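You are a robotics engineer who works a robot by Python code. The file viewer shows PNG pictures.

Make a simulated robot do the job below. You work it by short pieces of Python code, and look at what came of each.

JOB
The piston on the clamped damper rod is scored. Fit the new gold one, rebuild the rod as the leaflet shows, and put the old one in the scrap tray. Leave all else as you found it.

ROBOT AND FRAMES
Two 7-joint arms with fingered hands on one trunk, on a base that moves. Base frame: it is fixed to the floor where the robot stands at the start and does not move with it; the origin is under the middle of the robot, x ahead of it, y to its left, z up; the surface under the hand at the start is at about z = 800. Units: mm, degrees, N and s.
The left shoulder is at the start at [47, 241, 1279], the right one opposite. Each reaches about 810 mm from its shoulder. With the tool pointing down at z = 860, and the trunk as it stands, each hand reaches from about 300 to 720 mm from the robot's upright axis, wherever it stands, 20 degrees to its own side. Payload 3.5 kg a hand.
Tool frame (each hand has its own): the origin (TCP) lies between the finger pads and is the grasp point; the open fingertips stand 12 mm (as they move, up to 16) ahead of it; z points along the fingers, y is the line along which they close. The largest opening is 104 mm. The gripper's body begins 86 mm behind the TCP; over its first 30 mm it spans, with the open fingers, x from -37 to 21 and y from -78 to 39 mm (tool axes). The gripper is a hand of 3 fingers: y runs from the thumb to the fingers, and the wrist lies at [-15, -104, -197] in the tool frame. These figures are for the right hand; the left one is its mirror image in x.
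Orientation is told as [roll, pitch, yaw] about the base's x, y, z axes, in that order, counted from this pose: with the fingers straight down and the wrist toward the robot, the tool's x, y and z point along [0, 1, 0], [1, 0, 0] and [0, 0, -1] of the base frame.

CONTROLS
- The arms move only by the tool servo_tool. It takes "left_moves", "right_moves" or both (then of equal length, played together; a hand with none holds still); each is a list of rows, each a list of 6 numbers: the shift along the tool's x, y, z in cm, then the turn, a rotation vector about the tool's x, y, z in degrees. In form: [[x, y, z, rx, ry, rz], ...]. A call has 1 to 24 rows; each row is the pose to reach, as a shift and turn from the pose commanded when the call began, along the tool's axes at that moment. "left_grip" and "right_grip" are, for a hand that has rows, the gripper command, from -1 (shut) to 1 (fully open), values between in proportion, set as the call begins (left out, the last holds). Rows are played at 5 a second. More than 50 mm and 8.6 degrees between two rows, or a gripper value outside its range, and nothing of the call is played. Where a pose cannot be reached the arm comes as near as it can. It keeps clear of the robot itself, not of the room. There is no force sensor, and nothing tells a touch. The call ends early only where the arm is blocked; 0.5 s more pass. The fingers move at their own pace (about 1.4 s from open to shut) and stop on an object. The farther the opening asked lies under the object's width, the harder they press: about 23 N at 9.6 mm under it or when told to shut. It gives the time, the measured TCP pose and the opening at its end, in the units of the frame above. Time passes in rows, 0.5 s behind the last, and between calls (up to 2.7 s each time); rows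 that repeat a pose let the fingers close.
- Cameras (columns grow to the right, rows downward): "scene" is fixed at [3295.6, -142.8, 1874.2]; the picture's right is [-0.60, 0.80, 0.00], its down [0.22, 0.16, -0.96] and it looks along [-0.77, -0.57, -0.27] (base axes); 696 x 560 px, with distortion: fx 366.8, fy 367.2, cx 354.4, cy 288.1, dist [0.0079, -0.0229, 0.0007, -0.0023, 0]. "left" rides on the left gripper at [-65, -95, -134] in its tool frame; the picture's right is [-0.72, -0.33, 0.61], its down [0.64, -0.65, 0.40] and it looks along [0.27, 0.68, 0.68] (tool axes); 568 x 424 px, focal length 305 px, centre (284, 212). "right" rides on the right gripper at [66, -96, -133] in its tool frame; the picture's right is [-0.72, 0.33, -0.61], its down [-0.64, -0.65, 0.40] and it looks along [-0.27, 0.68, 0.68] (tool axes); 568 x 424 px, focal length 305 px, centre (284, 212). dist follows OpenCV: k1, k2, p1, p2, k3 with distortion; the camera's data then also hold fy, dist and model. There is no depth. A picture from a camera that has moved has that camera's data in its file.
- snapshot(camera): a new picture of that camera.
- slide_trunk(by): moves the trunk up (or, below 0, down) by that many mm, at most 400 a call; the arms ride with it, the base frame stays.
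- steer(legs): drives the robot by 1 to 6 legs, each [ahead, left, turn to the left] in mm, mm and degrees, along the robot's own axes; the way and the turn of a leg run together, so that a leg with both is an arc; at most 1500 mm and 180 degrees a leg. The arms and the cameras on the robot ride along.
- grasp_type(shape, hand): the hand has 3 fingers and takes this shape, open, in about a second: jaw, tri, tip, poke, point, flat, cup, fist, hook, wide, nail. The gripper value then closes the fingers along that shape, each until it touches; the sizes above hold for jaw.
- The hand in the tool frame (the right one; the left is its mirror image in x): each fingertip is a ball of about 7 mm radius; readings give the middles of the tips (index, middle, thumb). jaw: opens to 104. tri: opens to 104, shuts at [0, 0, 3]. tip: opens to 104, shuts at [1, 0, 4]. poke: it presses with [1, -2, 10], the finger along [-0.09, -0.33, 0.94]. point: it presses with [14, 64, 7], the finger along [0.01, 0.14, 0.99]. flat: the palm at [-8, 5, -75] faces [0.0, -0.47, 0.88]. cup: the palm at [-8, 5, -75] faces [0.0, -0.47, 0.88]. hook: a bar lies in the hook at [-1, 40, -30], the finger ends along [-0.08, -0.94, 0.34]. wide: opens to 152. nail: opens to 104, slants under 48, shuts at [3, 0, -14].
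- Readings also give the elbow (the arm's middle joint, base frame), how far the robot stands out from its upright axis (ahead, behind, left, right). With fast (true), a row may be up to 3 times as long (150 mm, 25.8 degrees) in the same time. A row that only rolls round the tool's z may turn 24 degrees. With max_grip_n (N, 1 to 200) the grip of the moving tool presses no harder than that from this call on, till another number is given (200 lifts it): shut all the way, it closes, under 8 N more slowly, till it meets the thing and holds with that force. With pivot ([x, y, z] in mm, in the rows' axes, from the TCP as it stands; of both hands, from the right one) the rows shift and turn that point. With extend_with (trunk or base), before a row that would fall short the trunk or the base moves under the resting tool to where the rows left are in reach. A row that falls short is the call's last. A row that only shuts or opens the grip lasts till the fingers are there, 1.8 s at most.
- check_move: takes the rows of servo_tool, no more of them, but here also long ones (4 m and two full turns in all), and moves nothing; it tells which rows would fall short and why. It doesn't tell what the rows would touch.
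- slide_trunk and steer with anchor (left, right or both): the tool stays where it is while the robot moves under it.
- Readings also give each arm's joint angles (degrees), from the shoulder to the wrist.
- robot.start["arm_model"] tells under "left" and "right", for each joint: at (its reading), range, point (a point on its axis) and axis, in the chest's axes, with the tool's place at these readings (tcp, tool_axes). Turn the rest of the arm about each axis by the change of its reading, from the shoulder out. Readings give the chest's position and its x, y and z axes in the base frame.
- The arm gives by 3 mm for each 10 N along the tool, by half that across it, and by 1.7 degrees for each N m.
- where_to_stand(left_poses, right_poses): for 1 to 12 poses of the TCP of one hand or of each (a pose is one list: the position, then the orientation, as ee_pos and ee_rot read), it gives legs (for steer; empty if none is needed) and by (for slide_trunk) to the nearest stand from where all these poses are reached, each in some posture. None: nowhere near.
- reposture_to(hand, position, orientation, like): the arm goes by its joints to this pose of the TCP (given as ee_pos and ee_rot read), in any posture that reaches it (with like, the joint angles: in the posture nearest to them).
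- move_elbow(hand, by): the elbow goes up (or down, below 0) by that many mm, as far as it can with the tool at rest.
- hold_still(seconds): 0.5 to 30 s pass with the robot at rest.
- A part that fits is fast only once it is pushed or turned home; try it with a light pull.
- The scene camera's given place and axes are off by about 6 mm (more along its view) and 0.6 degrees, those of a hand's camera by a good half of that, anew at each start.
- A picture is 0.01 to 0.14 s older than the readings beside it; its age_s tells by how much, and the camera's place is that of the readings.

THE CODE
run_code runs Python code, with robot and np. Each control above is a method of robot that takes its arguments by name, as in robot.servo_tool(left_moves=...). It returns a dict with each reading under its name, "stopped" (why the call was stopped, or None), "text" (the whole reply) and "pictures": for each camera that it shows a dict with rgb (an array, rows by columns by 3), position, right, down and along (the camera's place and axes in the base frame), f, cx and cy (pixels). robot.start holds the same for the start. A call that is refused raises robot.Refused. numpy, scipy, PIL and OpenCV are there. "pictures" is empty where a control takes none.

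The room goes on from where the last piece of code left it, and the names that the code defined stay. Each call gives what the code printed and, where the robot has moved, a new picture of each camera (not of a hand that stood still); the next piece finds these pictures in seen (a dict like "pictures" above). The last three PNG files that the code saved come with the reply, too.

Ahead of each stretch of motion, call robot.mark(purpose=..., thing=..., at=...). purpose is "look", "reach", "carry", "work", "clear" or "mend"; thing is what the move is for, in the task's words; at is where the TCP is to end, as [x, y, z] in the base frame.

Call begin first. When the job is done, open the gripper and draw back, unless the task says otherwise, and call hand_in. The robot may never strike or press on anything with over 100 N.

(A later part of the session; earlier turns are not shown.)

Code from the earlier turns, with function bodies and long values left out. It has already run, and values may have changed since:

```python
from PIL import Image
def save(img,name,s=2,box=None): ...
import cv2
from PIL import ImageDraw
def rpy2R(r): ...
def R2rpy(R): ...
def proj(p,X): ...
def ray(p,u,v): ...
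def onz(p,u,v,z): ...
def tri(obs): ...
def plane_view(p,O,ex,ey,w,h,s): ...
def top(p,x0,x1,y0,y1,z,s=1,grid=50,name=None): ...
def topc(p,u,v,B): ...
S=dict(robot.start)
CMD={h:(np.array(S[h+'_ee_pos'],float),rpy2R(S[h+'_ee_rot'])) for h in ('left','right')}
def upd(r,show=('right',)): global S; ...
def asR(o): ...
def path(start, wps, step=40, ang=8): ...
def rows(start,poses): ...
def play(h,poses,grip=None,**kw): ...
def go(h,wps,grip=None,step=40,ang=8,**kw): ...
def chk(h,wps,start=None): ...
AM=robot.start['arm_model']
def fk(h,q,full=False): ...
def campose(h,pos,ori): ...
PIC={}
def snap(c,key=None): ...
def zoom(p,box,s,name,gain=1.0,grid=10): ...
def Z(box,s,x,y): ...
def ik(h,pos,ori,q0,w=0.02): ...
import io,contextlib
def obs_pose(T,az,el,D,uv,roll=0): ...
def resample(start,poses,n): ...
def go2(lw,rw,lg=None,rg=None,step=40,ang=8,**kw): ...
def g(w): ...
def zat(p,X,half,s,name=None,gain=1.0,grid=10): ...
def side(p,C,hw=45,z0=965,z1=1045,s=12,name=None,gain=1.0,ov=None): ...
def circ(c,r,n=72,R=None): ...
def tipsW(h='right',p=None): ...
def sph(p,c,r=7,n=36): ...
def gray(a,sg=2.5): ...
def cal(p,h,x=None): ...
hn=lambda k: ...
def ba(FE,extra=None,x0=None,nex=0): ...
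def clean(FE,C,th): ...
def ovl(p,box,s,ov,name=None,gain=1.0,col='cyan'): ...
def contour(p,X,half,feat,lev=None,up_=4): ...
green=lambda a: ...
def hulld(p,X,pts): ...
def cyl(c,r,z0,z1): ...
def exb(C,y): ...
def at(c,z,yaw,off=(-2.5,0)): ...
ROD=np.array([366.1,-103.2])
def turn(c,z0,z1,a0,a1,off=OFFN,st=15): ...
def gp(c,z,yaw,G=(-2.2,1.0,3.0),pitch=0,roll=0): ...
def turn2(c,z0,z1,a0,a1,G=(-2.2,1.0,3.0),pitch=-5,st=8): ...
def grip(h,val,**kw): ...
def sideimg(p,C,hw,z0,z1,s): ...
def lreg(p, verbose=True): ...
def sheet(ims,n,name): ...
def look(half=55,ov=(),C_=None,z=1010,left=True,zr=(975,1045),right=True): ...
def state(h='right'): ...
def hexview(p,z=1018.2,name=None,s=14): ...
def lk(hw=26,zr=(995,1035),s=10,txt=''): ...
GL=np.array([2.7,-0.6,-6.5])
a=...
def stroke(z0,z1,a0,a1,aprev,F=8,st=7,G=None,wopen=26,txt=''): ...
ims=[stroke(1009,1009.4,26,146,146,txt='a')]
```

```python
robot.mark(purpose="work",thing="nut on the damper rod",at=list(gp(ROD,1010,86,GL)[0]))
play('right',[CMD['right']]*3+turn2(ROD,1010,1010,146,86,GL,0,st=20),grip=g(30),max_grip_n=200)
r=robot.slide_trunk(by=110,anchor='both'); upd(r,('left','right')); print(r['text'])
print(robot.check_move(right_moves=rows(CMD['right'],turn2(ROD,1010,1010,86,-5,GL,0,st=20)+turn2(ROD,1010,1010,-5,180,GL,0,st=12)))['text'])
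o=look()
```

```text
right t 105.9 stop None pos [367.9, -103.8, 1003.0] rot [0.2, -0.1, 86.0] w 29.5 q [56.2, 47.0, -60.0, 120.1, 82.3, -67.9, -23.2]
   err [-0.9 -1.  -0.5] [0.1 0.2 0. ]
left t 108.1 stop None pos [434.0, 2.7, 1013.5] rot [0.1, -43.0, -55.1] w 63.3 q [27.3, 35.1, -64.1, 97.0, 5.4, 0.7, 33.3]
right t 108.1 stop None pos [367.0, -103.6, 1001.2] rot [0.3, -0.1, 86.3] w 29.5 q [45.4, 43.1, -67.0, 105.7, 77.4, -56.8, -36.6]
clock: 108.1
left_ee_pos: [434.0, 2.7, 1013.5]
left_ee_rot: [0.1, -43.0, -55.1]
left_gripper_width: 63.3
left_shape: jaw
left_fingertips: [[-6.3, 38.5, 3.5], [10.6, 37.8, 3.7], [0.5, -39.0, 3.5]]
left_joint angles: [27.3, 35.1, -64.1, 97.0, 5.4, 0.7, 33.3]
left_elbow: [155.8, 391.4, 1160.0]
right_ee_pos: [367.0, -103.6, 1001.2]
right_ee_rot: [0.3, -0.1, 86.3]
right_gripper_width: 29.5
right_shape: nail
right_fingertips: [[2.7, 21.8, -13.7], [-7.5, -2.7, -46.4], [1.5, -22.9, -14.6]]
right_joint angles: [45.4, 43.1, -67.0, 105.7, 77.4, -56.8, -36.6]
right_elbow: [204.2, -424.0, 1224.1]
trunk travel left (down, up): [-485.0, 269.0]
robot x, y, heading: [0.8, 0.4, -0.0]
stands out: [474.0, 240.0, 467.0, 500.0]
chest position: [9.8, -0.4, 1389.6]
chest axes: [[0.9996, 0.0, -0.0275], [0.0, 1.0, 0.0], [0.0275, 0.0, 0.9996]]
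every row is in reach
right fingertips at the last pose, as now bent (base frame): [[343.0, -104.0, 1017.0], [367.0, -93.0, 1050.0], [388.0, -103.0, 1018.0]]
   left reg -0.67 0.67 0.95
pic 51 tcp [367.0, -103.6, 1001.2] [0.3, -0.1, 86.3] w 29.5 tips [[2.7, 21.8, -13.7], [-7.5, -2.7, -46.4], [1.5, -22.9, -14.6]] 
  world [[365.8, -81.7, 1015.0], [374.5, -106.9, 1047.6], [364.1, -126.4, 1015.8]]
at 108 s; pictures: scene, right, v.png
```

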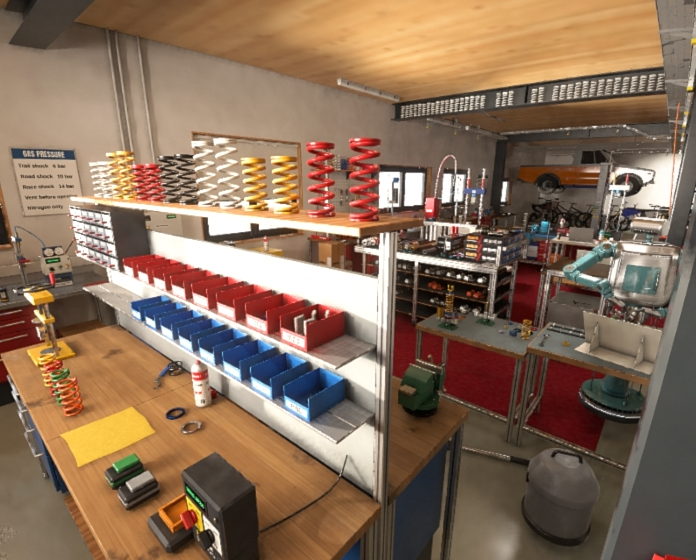

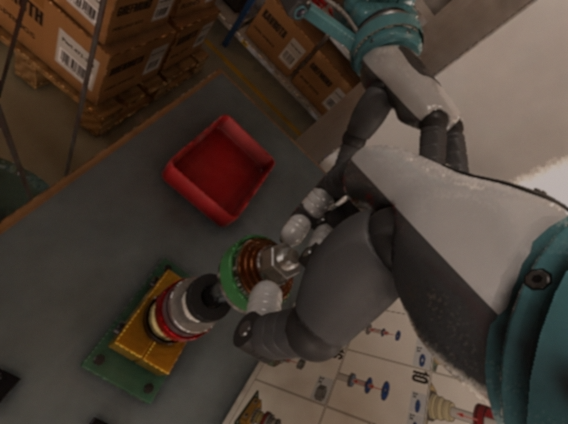

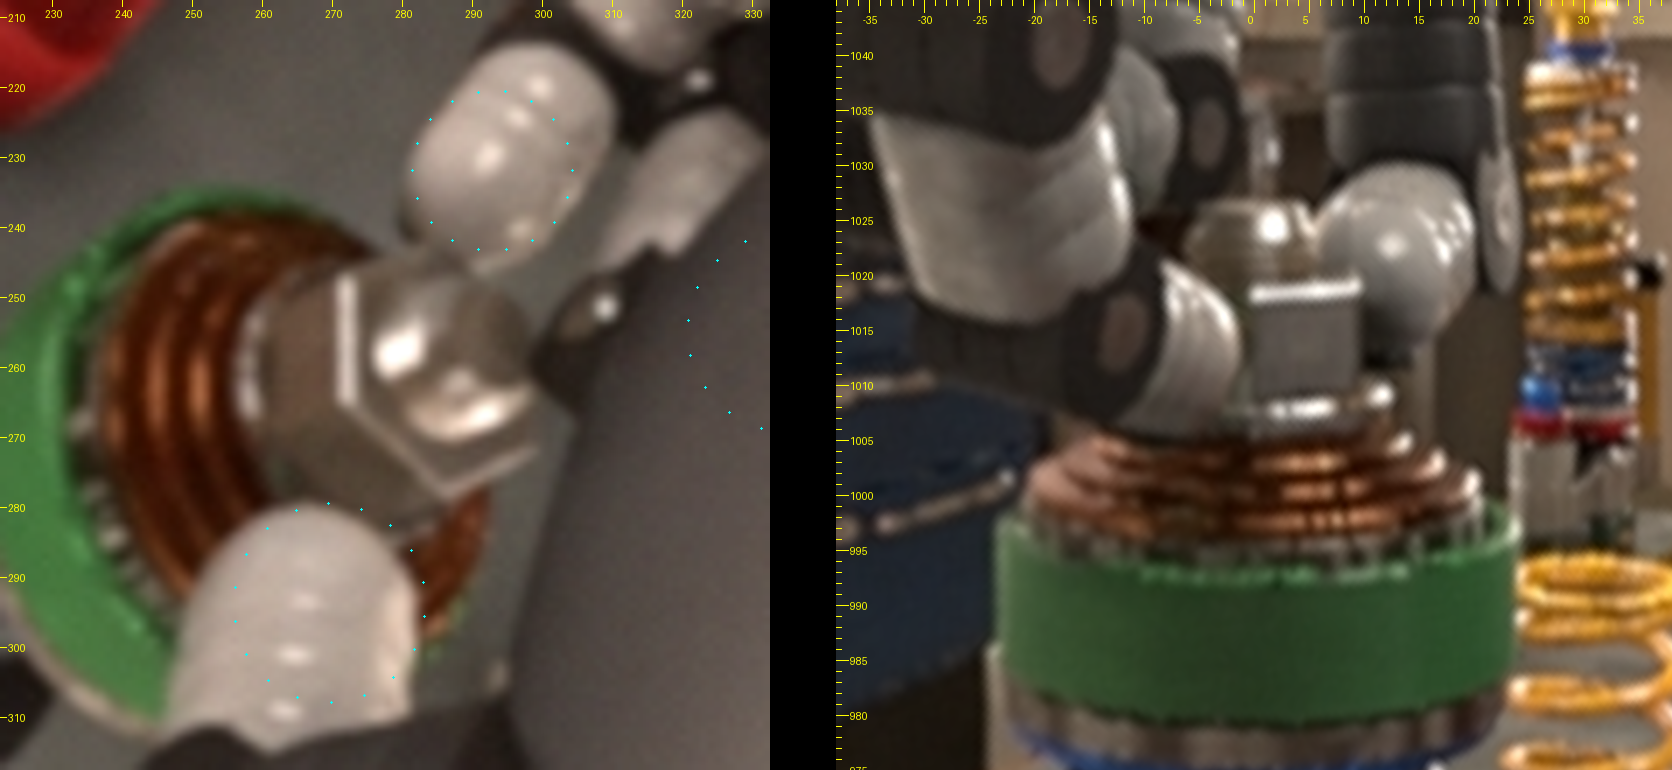

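```python
ERR=[]
def stroke(z0,z1,a0,a1,aprev,F=7,st=10,G=None,wopen=26,txt='',zp=None):
    G=GL if G is None else G
    with contextlib.redirect_stdout(io.StringIO()) as f:
        hold=[CMD['right']]*3 if S['right_gripper_width']<23 else []
        play('right',hold+turn2(ROD,z0 if zp is None else zp,z0,aprev,a0,G,0,st=20),grip=g(wopen),max_grip_n=200)
        e0=np.array(S['right_ee_pos'])-CMD['right'][0]; ERR.append((a0,e0))
        im=lk(txt=txt)
        grip('right',-1,max_grip_n=F); w0=S['right_gripper_width']
        r=play('right',turn2(ROD,z0,z1,a0,a1,G,0,st=st))
    e1=np.array(S['right_ee_pos'])-CMD['right'][0]; ERR.append((a1,e1))
    print('stroke t',S['clock'],'stop',r['stopped'],'w',w0,S['right_gripper_width'],'err',np.round(e0,1),np.round(e1,1),S['right_ee_rot'],S['right_fingertips'][0],S['right_fingertips'][2])
    return im
robot.mark(purpose="work",thing="nut on the damper rod",at=list(gp(ROD,1011,180,GL)[0]))
ims=[stroke(1010.3,1011.3,23,180,86,txt='a')]
ims.append(lk())
ims.append(stroke(1010.8,1012,0,180,180,txt='b'))
ims.append(lk())
sheet(ims,2,'a.png')
o=look()
```

```text
stroke t 114.2 stop None w 17.3 15.7 err [-1.2 -2.2  0.2] [ 0.  -2.3  0.2] [-0.2, -0.5, -179.9] [3.3, 14.9, -14.1] [3.0, -15.5, -14.9]
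stroke t 123.0 stop None w 16.9 13.8 err [-0.8 -0.3  0.1] [ 0.3  1.  -0.3] [-0.2, 0.1, -179.8] [3.7, 14.1, -13.3] [2.0, -16.6, -14.1]
   left reg 0.33 0.17 0.96
pic 56 tcp [365.8, -99.5, 1005.2] [-0.2, 0.1, -179.8] w 13.8 tips [[3.7, 14.1, -13.3], [-9.2, -3.8, -58.1], [2.0, -16.6, -14.1]] 
  world [[351.7, -103.3, 1018.5], [369.5, -90.5, 1063.3], [382.4, -101.5, 1019.3]]
at 123 s; pictures: scene, right, a.png, v.png
```

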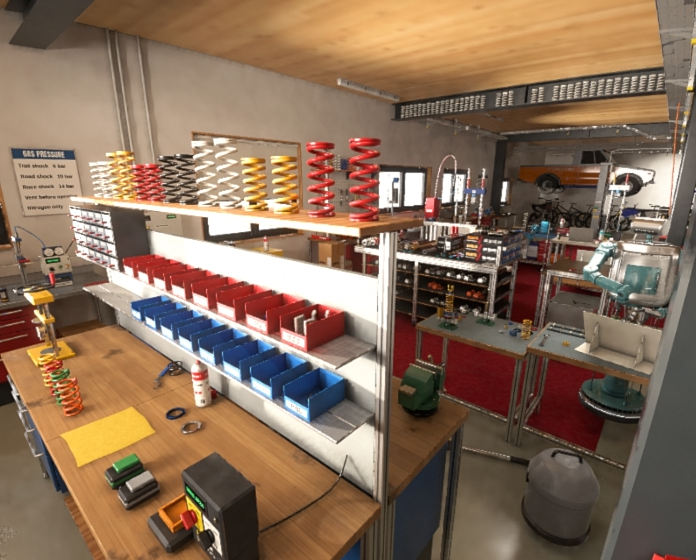

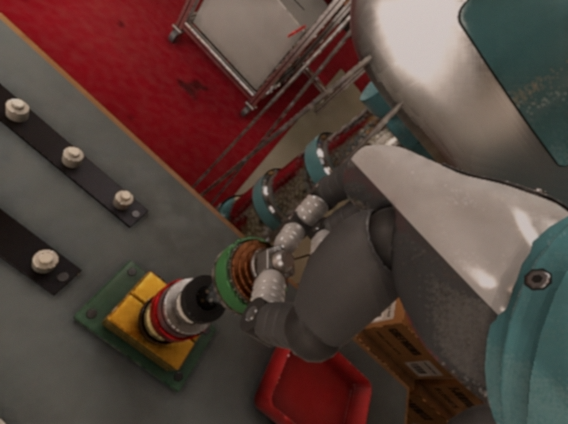

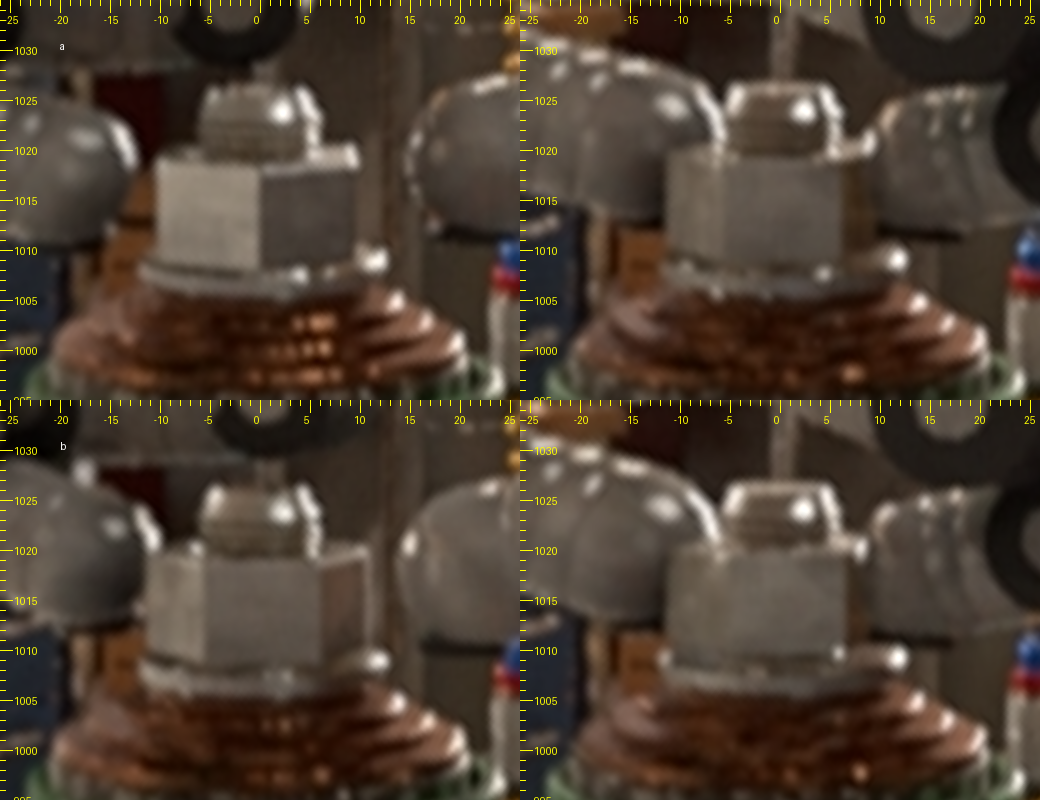

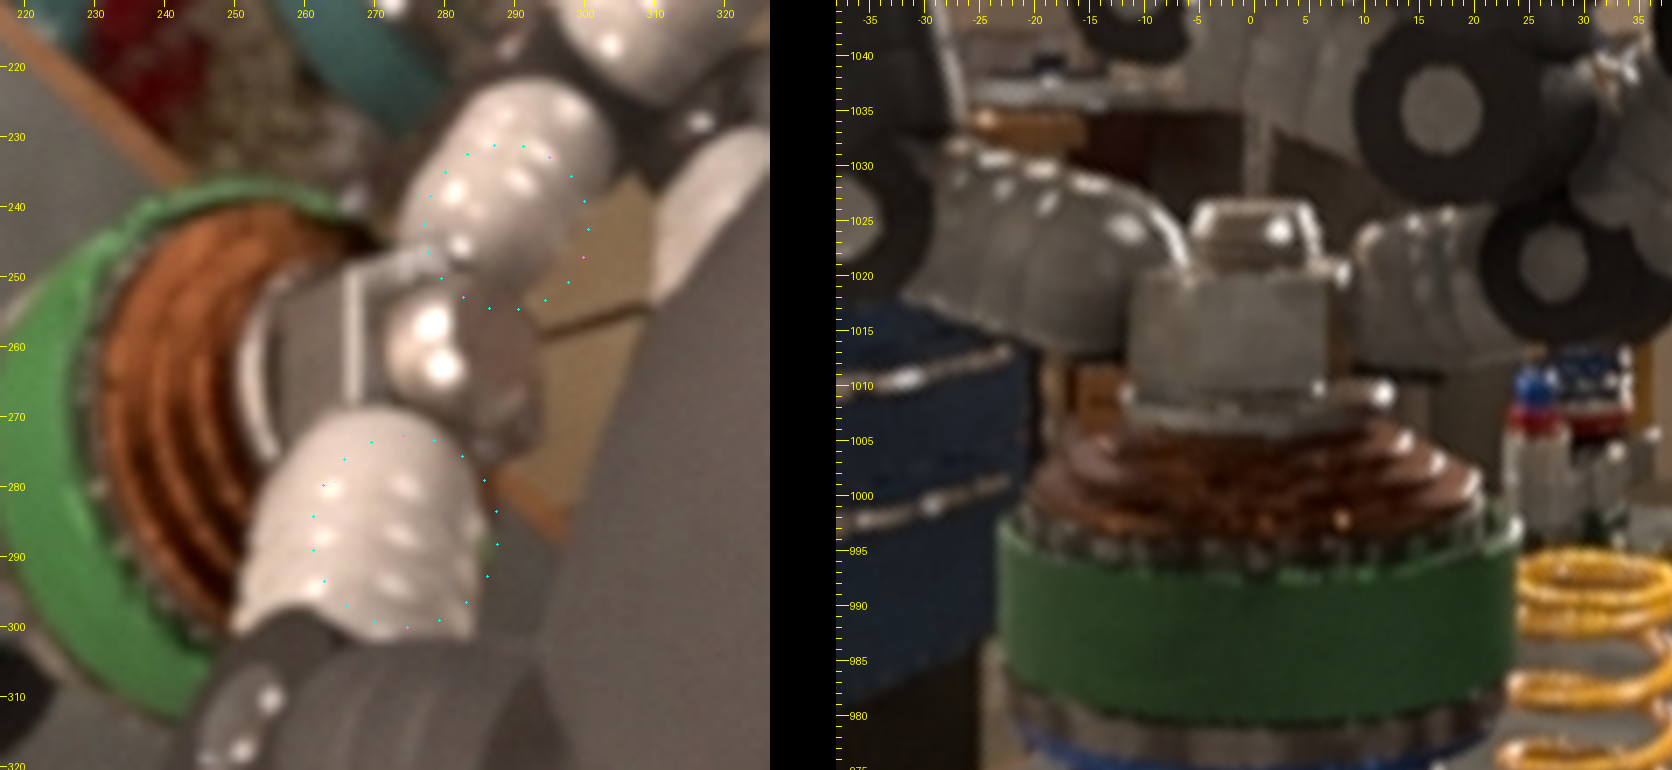

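```python
robot.mark(purpose="work",thing="nut on the damper rod",at=list(gp(ROD,1015,180,GL)[0]))
ims=[]; zb=1011.2
for k in range(4):
    ims.append(stroke(zb,zb+1.1,0,180,180,st=12,txt='%.1f'%zb,zp=zb+0.3)); zb+=0.75
ims.append(lk())
sheet(ims,3,'a.png'); print(zb)
```

```text
stroke t 131.2 stop None w 17.0 14.0 err [-0.5 -1.4 -2.1] [ 1.8 -0.4 -0.8] [-0.5, -0.1, 179.9] [2.5, 14.0, -13.2] [2.6, -15.0, -15.1]
stroke t 140.0 stop None w 15.3 13.8 err [-0.7 -1.1  0.5] [ 0.  -0.6  0.2] [0.0, -0.2, -179.8] [3.0, 13.3, -12.5] [2.1, -15.6, -14.8]
stroke t 148.7 stop None w 14.4 14.0 err [-0.4 -2.1 -0.8] [-0.1  0.5 -1.8] [-0.2, -0.1, 179.9] [2.6, 14.1, -12.7] [3.2, -15.5, -14.2]
stroke t 157.3 stop None w 14.8 13.3 err [-0.5 -1.9 -1.4] [-0.1  0.8 -0.1] [0.0, -0.2, -179.6] [3.1, 14.6, -12.8] [2.1, -16.4, -14.5]
1014.2
at 157 s; pictures: scene, a.png
```

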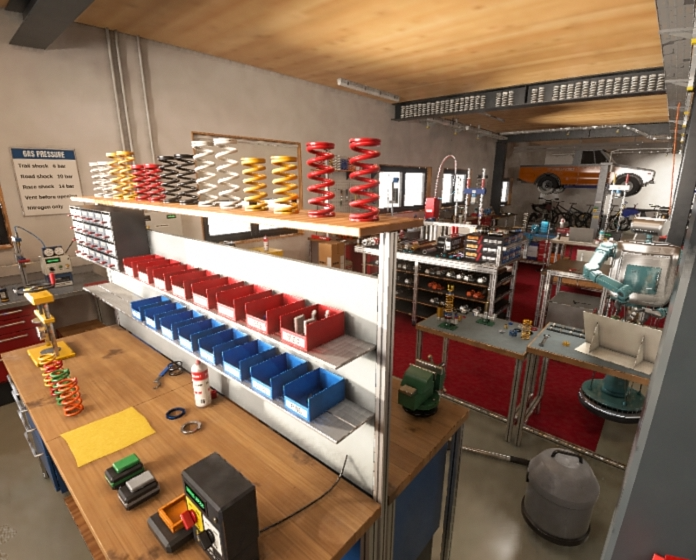

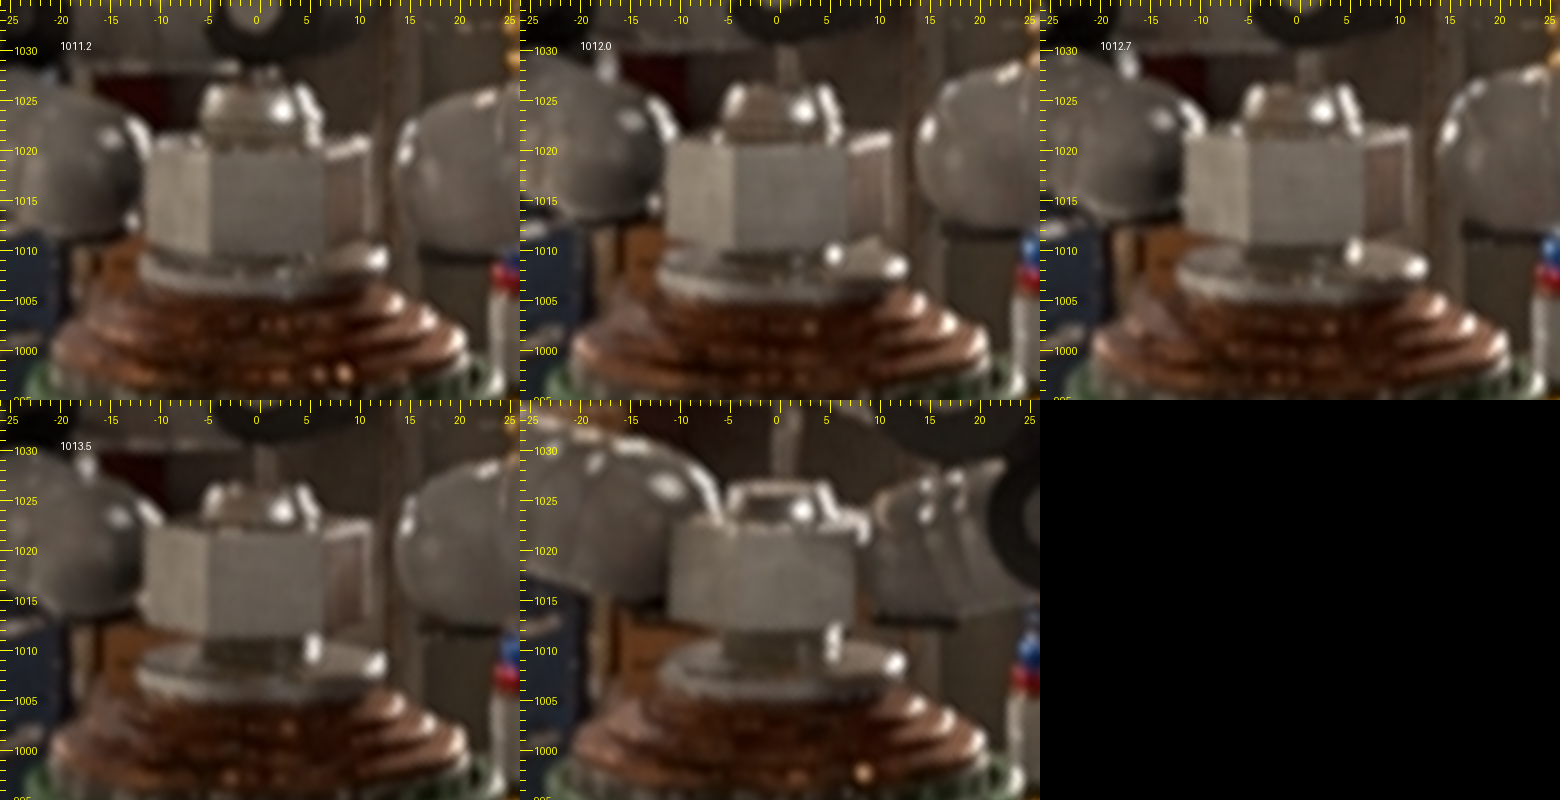

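```python
robot.mark(purpose="work",thing="nut on the damper rod",at=list(gp(ROD,1018,180,GL)[0]))
ims=[]; zb=1014.0
for k in range(6):
    ims.append(stroke(zb,zb+0.9,0,180,180,st=15,txt='%.1f'%zb,zp=zb+0.3)); zb+=0.625
ims.append(lk())
sheet(ims,4,'a.png'); print(zb)
```

```text
stroke t 165.3 stop None w 14.4 12.7 err [-0.9 -2.5 -0.2] [0.9 0.4 0.3] [-0.3, 0.0, 179.9] [2.6, 12.9, -13.4] [2.1, -16.1, -15.2]
stroke t 173.4 stop None w 16.4 14.2 err [-2.  -0.7 -1.3] [0.9 1.1 0.5] [-0.1, -0.5, -179.6] [3.0, 14.2, -13.0] [3.1, -16.1, -14.8]
stroke t 181.2 stop None w 14.4 13.4 err [-1.1 -1.6  0.8] [ 0.3 -0.6 -1.2] [-0.4, 0.0, 179.9] [3.6, 12.7, -12.8] [3.0, -16.5, -14.1]
stroke t 188.9 stop None w 18.0 15.0 err [-2.3 -1.3 -1.4] [-0.5  1.1 -0.9] [-0.3, -0.4, -179.9] [3.4, 13.3, -14.2] [3.1, -16.5, -14.8]
stroke t 196.8 stop None w 15.9 14.2 err [-0.8 -0.5 -0.7] [-1.1 -0.9  0.9] [-0.1, -0.2, -179.6] [2.6, 13.8, -14.3] [2.3, -16.3, -14.7]
stroke t 204.7 stop None w 15.2 13.8 err [-0.3 -1.1  0.4] [-0.1  0.6 -0.6] [0.0, -0.2, -179.4] [2.2, 13.6, -13.2] [2.0, -16.3, -14.7]
1017.75
at 205 s; pictures: scene, right
```

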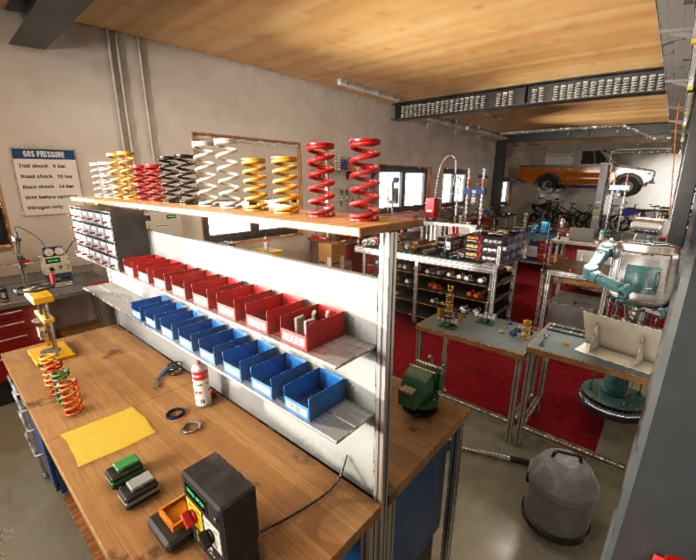

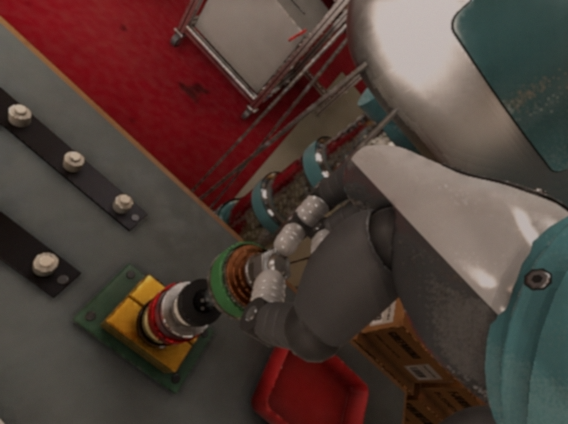

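```python
sheet([i.resize((390,300)) for i in ims],4,'a.png')
o=look()
zoom(o[0],(0,90,150,300),6,'b.png',1.5)
```

```text
left reg 0.0 0.17 0.97
pic 69 tcp [365.4, -99.9, 1010.9] [0.0, -0.2, -179.4] w 13.8 tips [[2.2, 13.6, -13.2], [-9.3, -1.9, -59.3], [2.0, -16.3, -14.7]] 
  world [[351.9, -102.2, 1024.1], [367.4, -90.6, 1070.2], [381.8, -101.7, 1025.5]]
at 205 s; pictures: a.png, v.png, b.png
```

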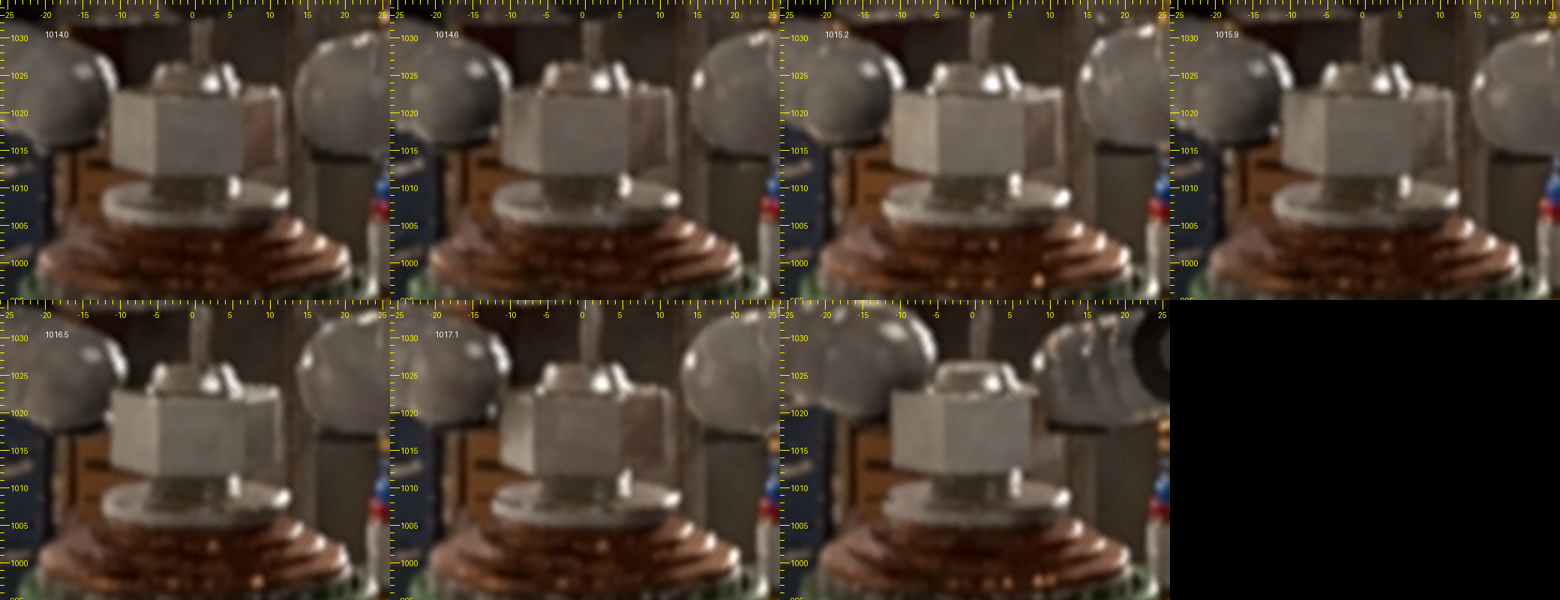

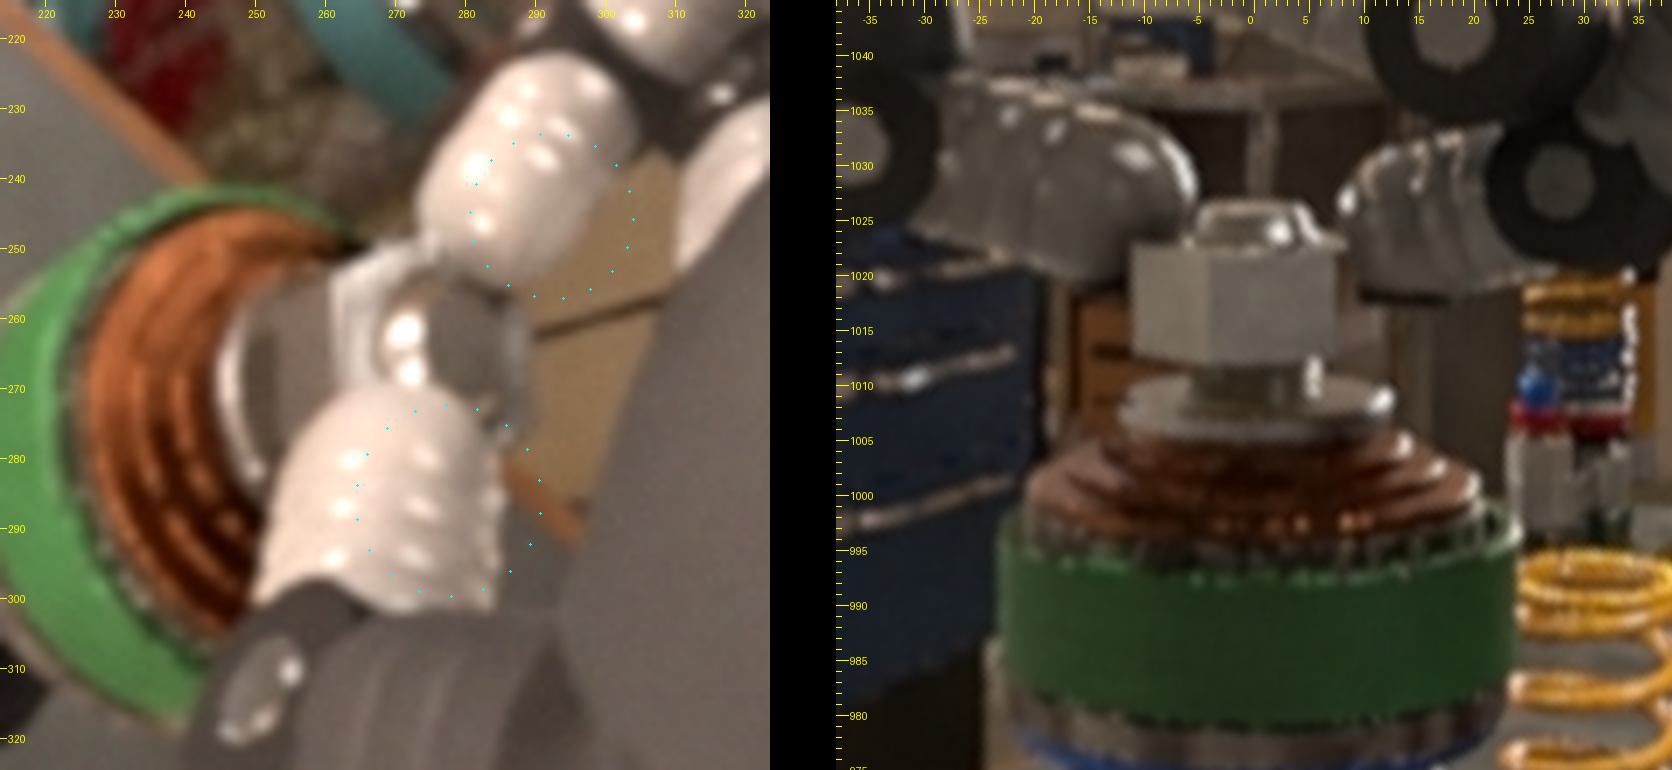

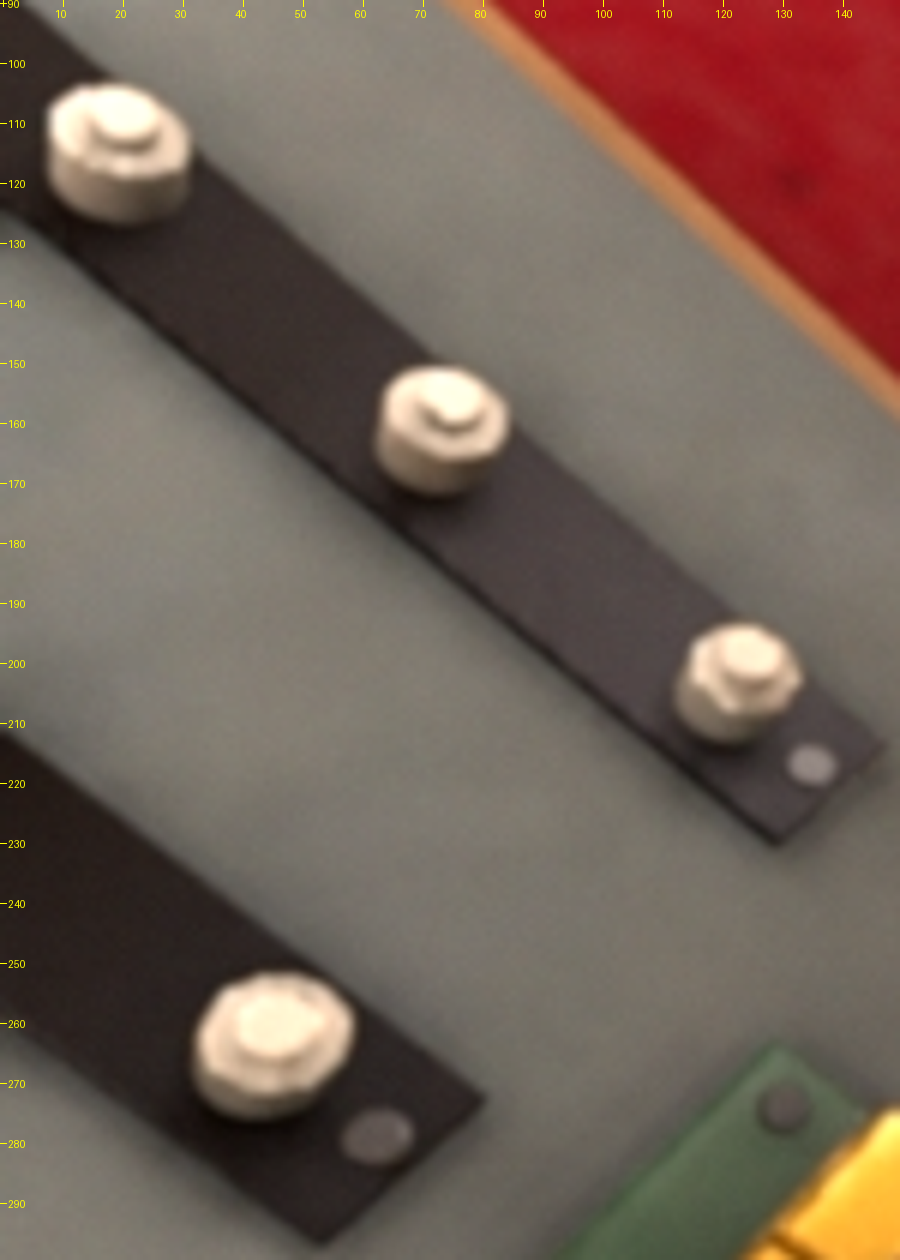

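```python
cream=lambda a:a[...,0]+a[...,1]*0.5
def pegpts(p,X,mm=19):
    uv,z=proj(p,X); half=int(mm*305/z*1.25)
    u,v=np.round(uv).astype(int)
    if z<0 or u<half*0.62 or v<half*0.62 or u>568-half*0.62 or v>424-half*0.62: return None
    x0,y0=max(u-half,0),max(v-half,0)
    a=p['rgb'][y0:v+half,x0:u+half].astype('f4'); f=cv2.GaussianBlur(cream(a),(0,0),0.5); f=cv2.resize(f,None,fx=4,fy=4,interpolation=cv2.INTER_CUBIC)
    lev=np.percentile(f,10)+0.55*(np.percentile(f,95)-np.percentile(f,10))
    return f,lev,x0,y0
PEG0={('A',i):np.array([374-4.3*i,-216-66.8*i]) for i in range(5)}; PEG0.update({('B',i):np.array([279-4.3*i,-210-66.8*i]) for i in range(5)})
ims=[]
for k in ('r0','r1','r19','r24','r45','r56','r69'):
    p=cal(PIC[k],'right')
    for key in [('A',0),('A',1),('B',0),('B',1),('B',2),('A',2)]:
        c=PEG0[key]
        if pegpts(p,np.array([*c,820])) is None: continue
        im=top(p,c[0]-20,c[0]+20,c[1]-20,c[1]+20,820,7,grid=10).point(lambda v:min(255,v*1.3)); ImageDraw.Draw(im).text((100,260),k+str(key),fill='red'); ims.append(im)
sheet(ims,6,'a.png')
```

```text
at 205 s; pictures: a.png
```

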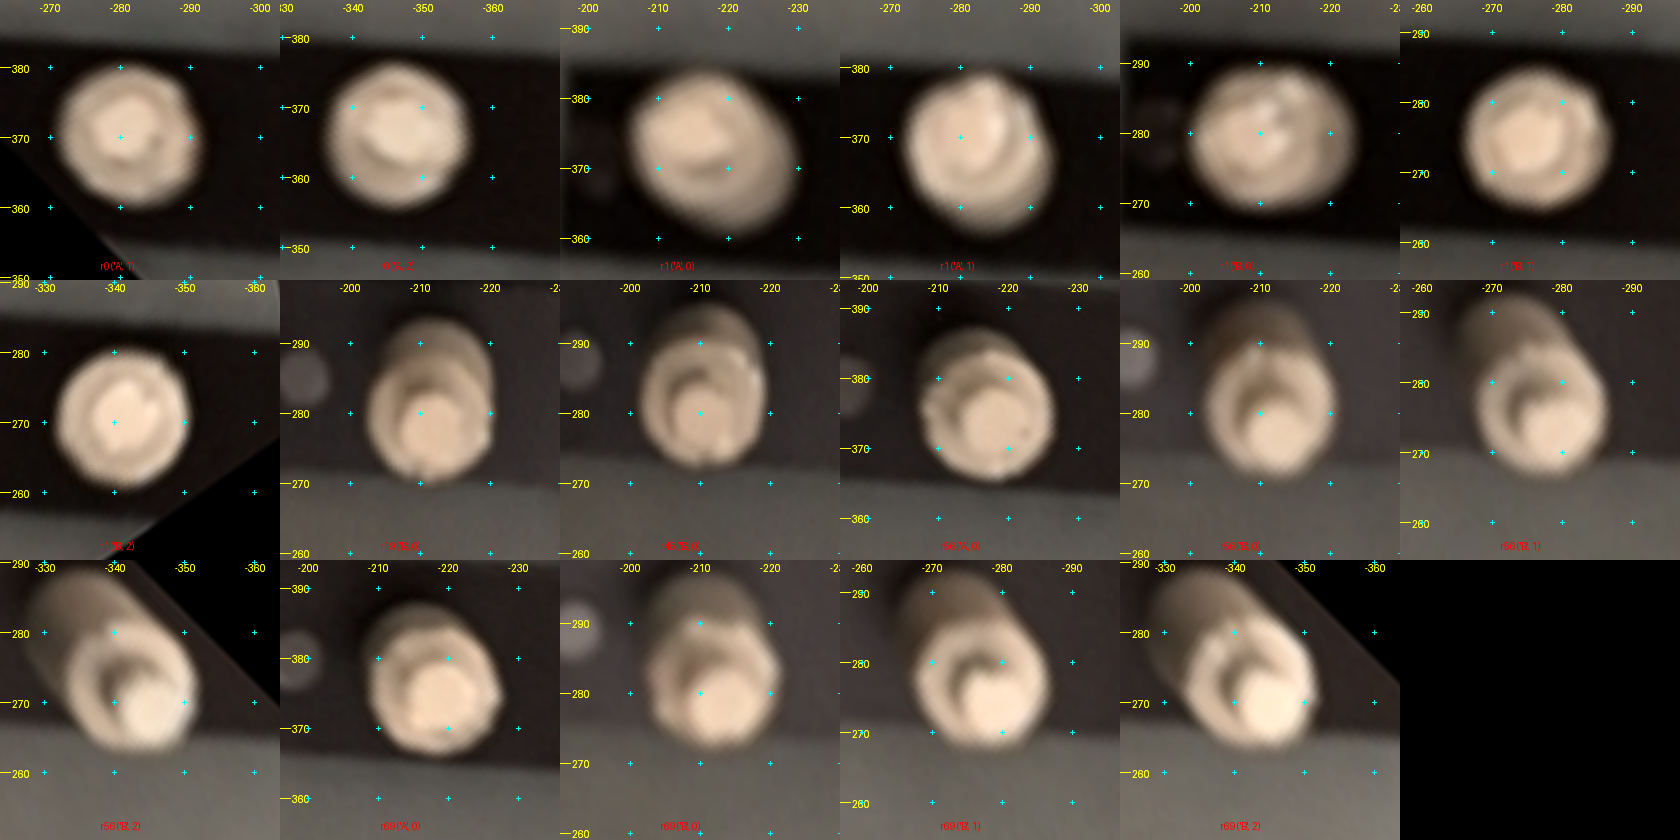

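```python
BIAS=np.array([-0.4,-0.7,-0.5])
GL=np.array([2.6,-0.6,-6.5])
robot.mark(purpose="reach",thing="nut",at=list(gp(ROD,1013.2,62,GL)[0]))
play('right',[CMD['right']]*3+turn2(ROD,1018,1013.2,180,62,GL,0,st=20),grip=g(26),max_grip_n=200)
o=look(); Image.open('v.png').save('v0.png')
grip('right',-1,max_grip_n=5)
robot.mark(purpose="carry",thing="nut",at=list(gp(ROD,1020,62,GL)[0]))
go('right',[gp(ROD,1020.2,62,GL)+(4,)])
o=look()
```

```text
right t 207.8 stop None pos [367.8, -105.9, 1007.5] rot [0.0, 0.2, 62.1] w 26.5 q [49.3, 48.0, -77.0, 115.8, 53.5, -48.1, 5.5]
   err [-0.9 -2.   0.8] [-0.2  0.1  0.1]
   left reg -0.33 0.17 0.95
pic 70 tcp [367.8, -105.9, 1007.5] [0.0, 0.2, 62.1] w 26.5 tips [[1.9, 21.2, -12.7], [-9.2, -3.6, -47.6], [2.4, -21.5, -14.9]] 
  world [[376.1, -86.2, 1020.1], [374.3, -113.2, 1055.1], [355.6, -123.7, 1022.5]]
right t 209.1 stop None pos [368.0, -106.2, 1007.3] rot [0.0, 0.3, 62.2] w 18.5 q [49.3, 48.0, -77.0, 115.8, 53.7, -48.1, 5.2]
   tips [[3.3, 17.4, -13.8], [-8.8, -3.4, -49.0], [3.0, -14.1, -15.7]] [[373.2, -89.2, 1021.0], [374.3, -113.1, 1056.3], [358.8, -117.2, 1023.1]]
right t 210.0 stop None pos [369.3, -104.8, 1013.2] rot [-0.1, 0.4, 62.2] w 17.0 q [49.9, 48.1, -76.7, 116.4, 54.3, -48.9, 5.4]
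   err [ 0.6 -0.9 -0.5] [-0.4  0.1  0.2]
   left reg -0.17 0.17 0.96
pic 71 tcp [369.3, -104.8, 1013.2] [-0.1, 0.4, 62.2] w 17.0 tips [[3.1, 16.1, -14.1], [-8.6, -2.8, -56.0], [1.7, -13.8, -15.7]] 
  world [[374.1, -89.0, 1027.2], [375.7, -110.9, 1069.2], [361.4, -116.1, 1029.0]]
at 210 s; pictures: scene, right, v0.png, v.png
```

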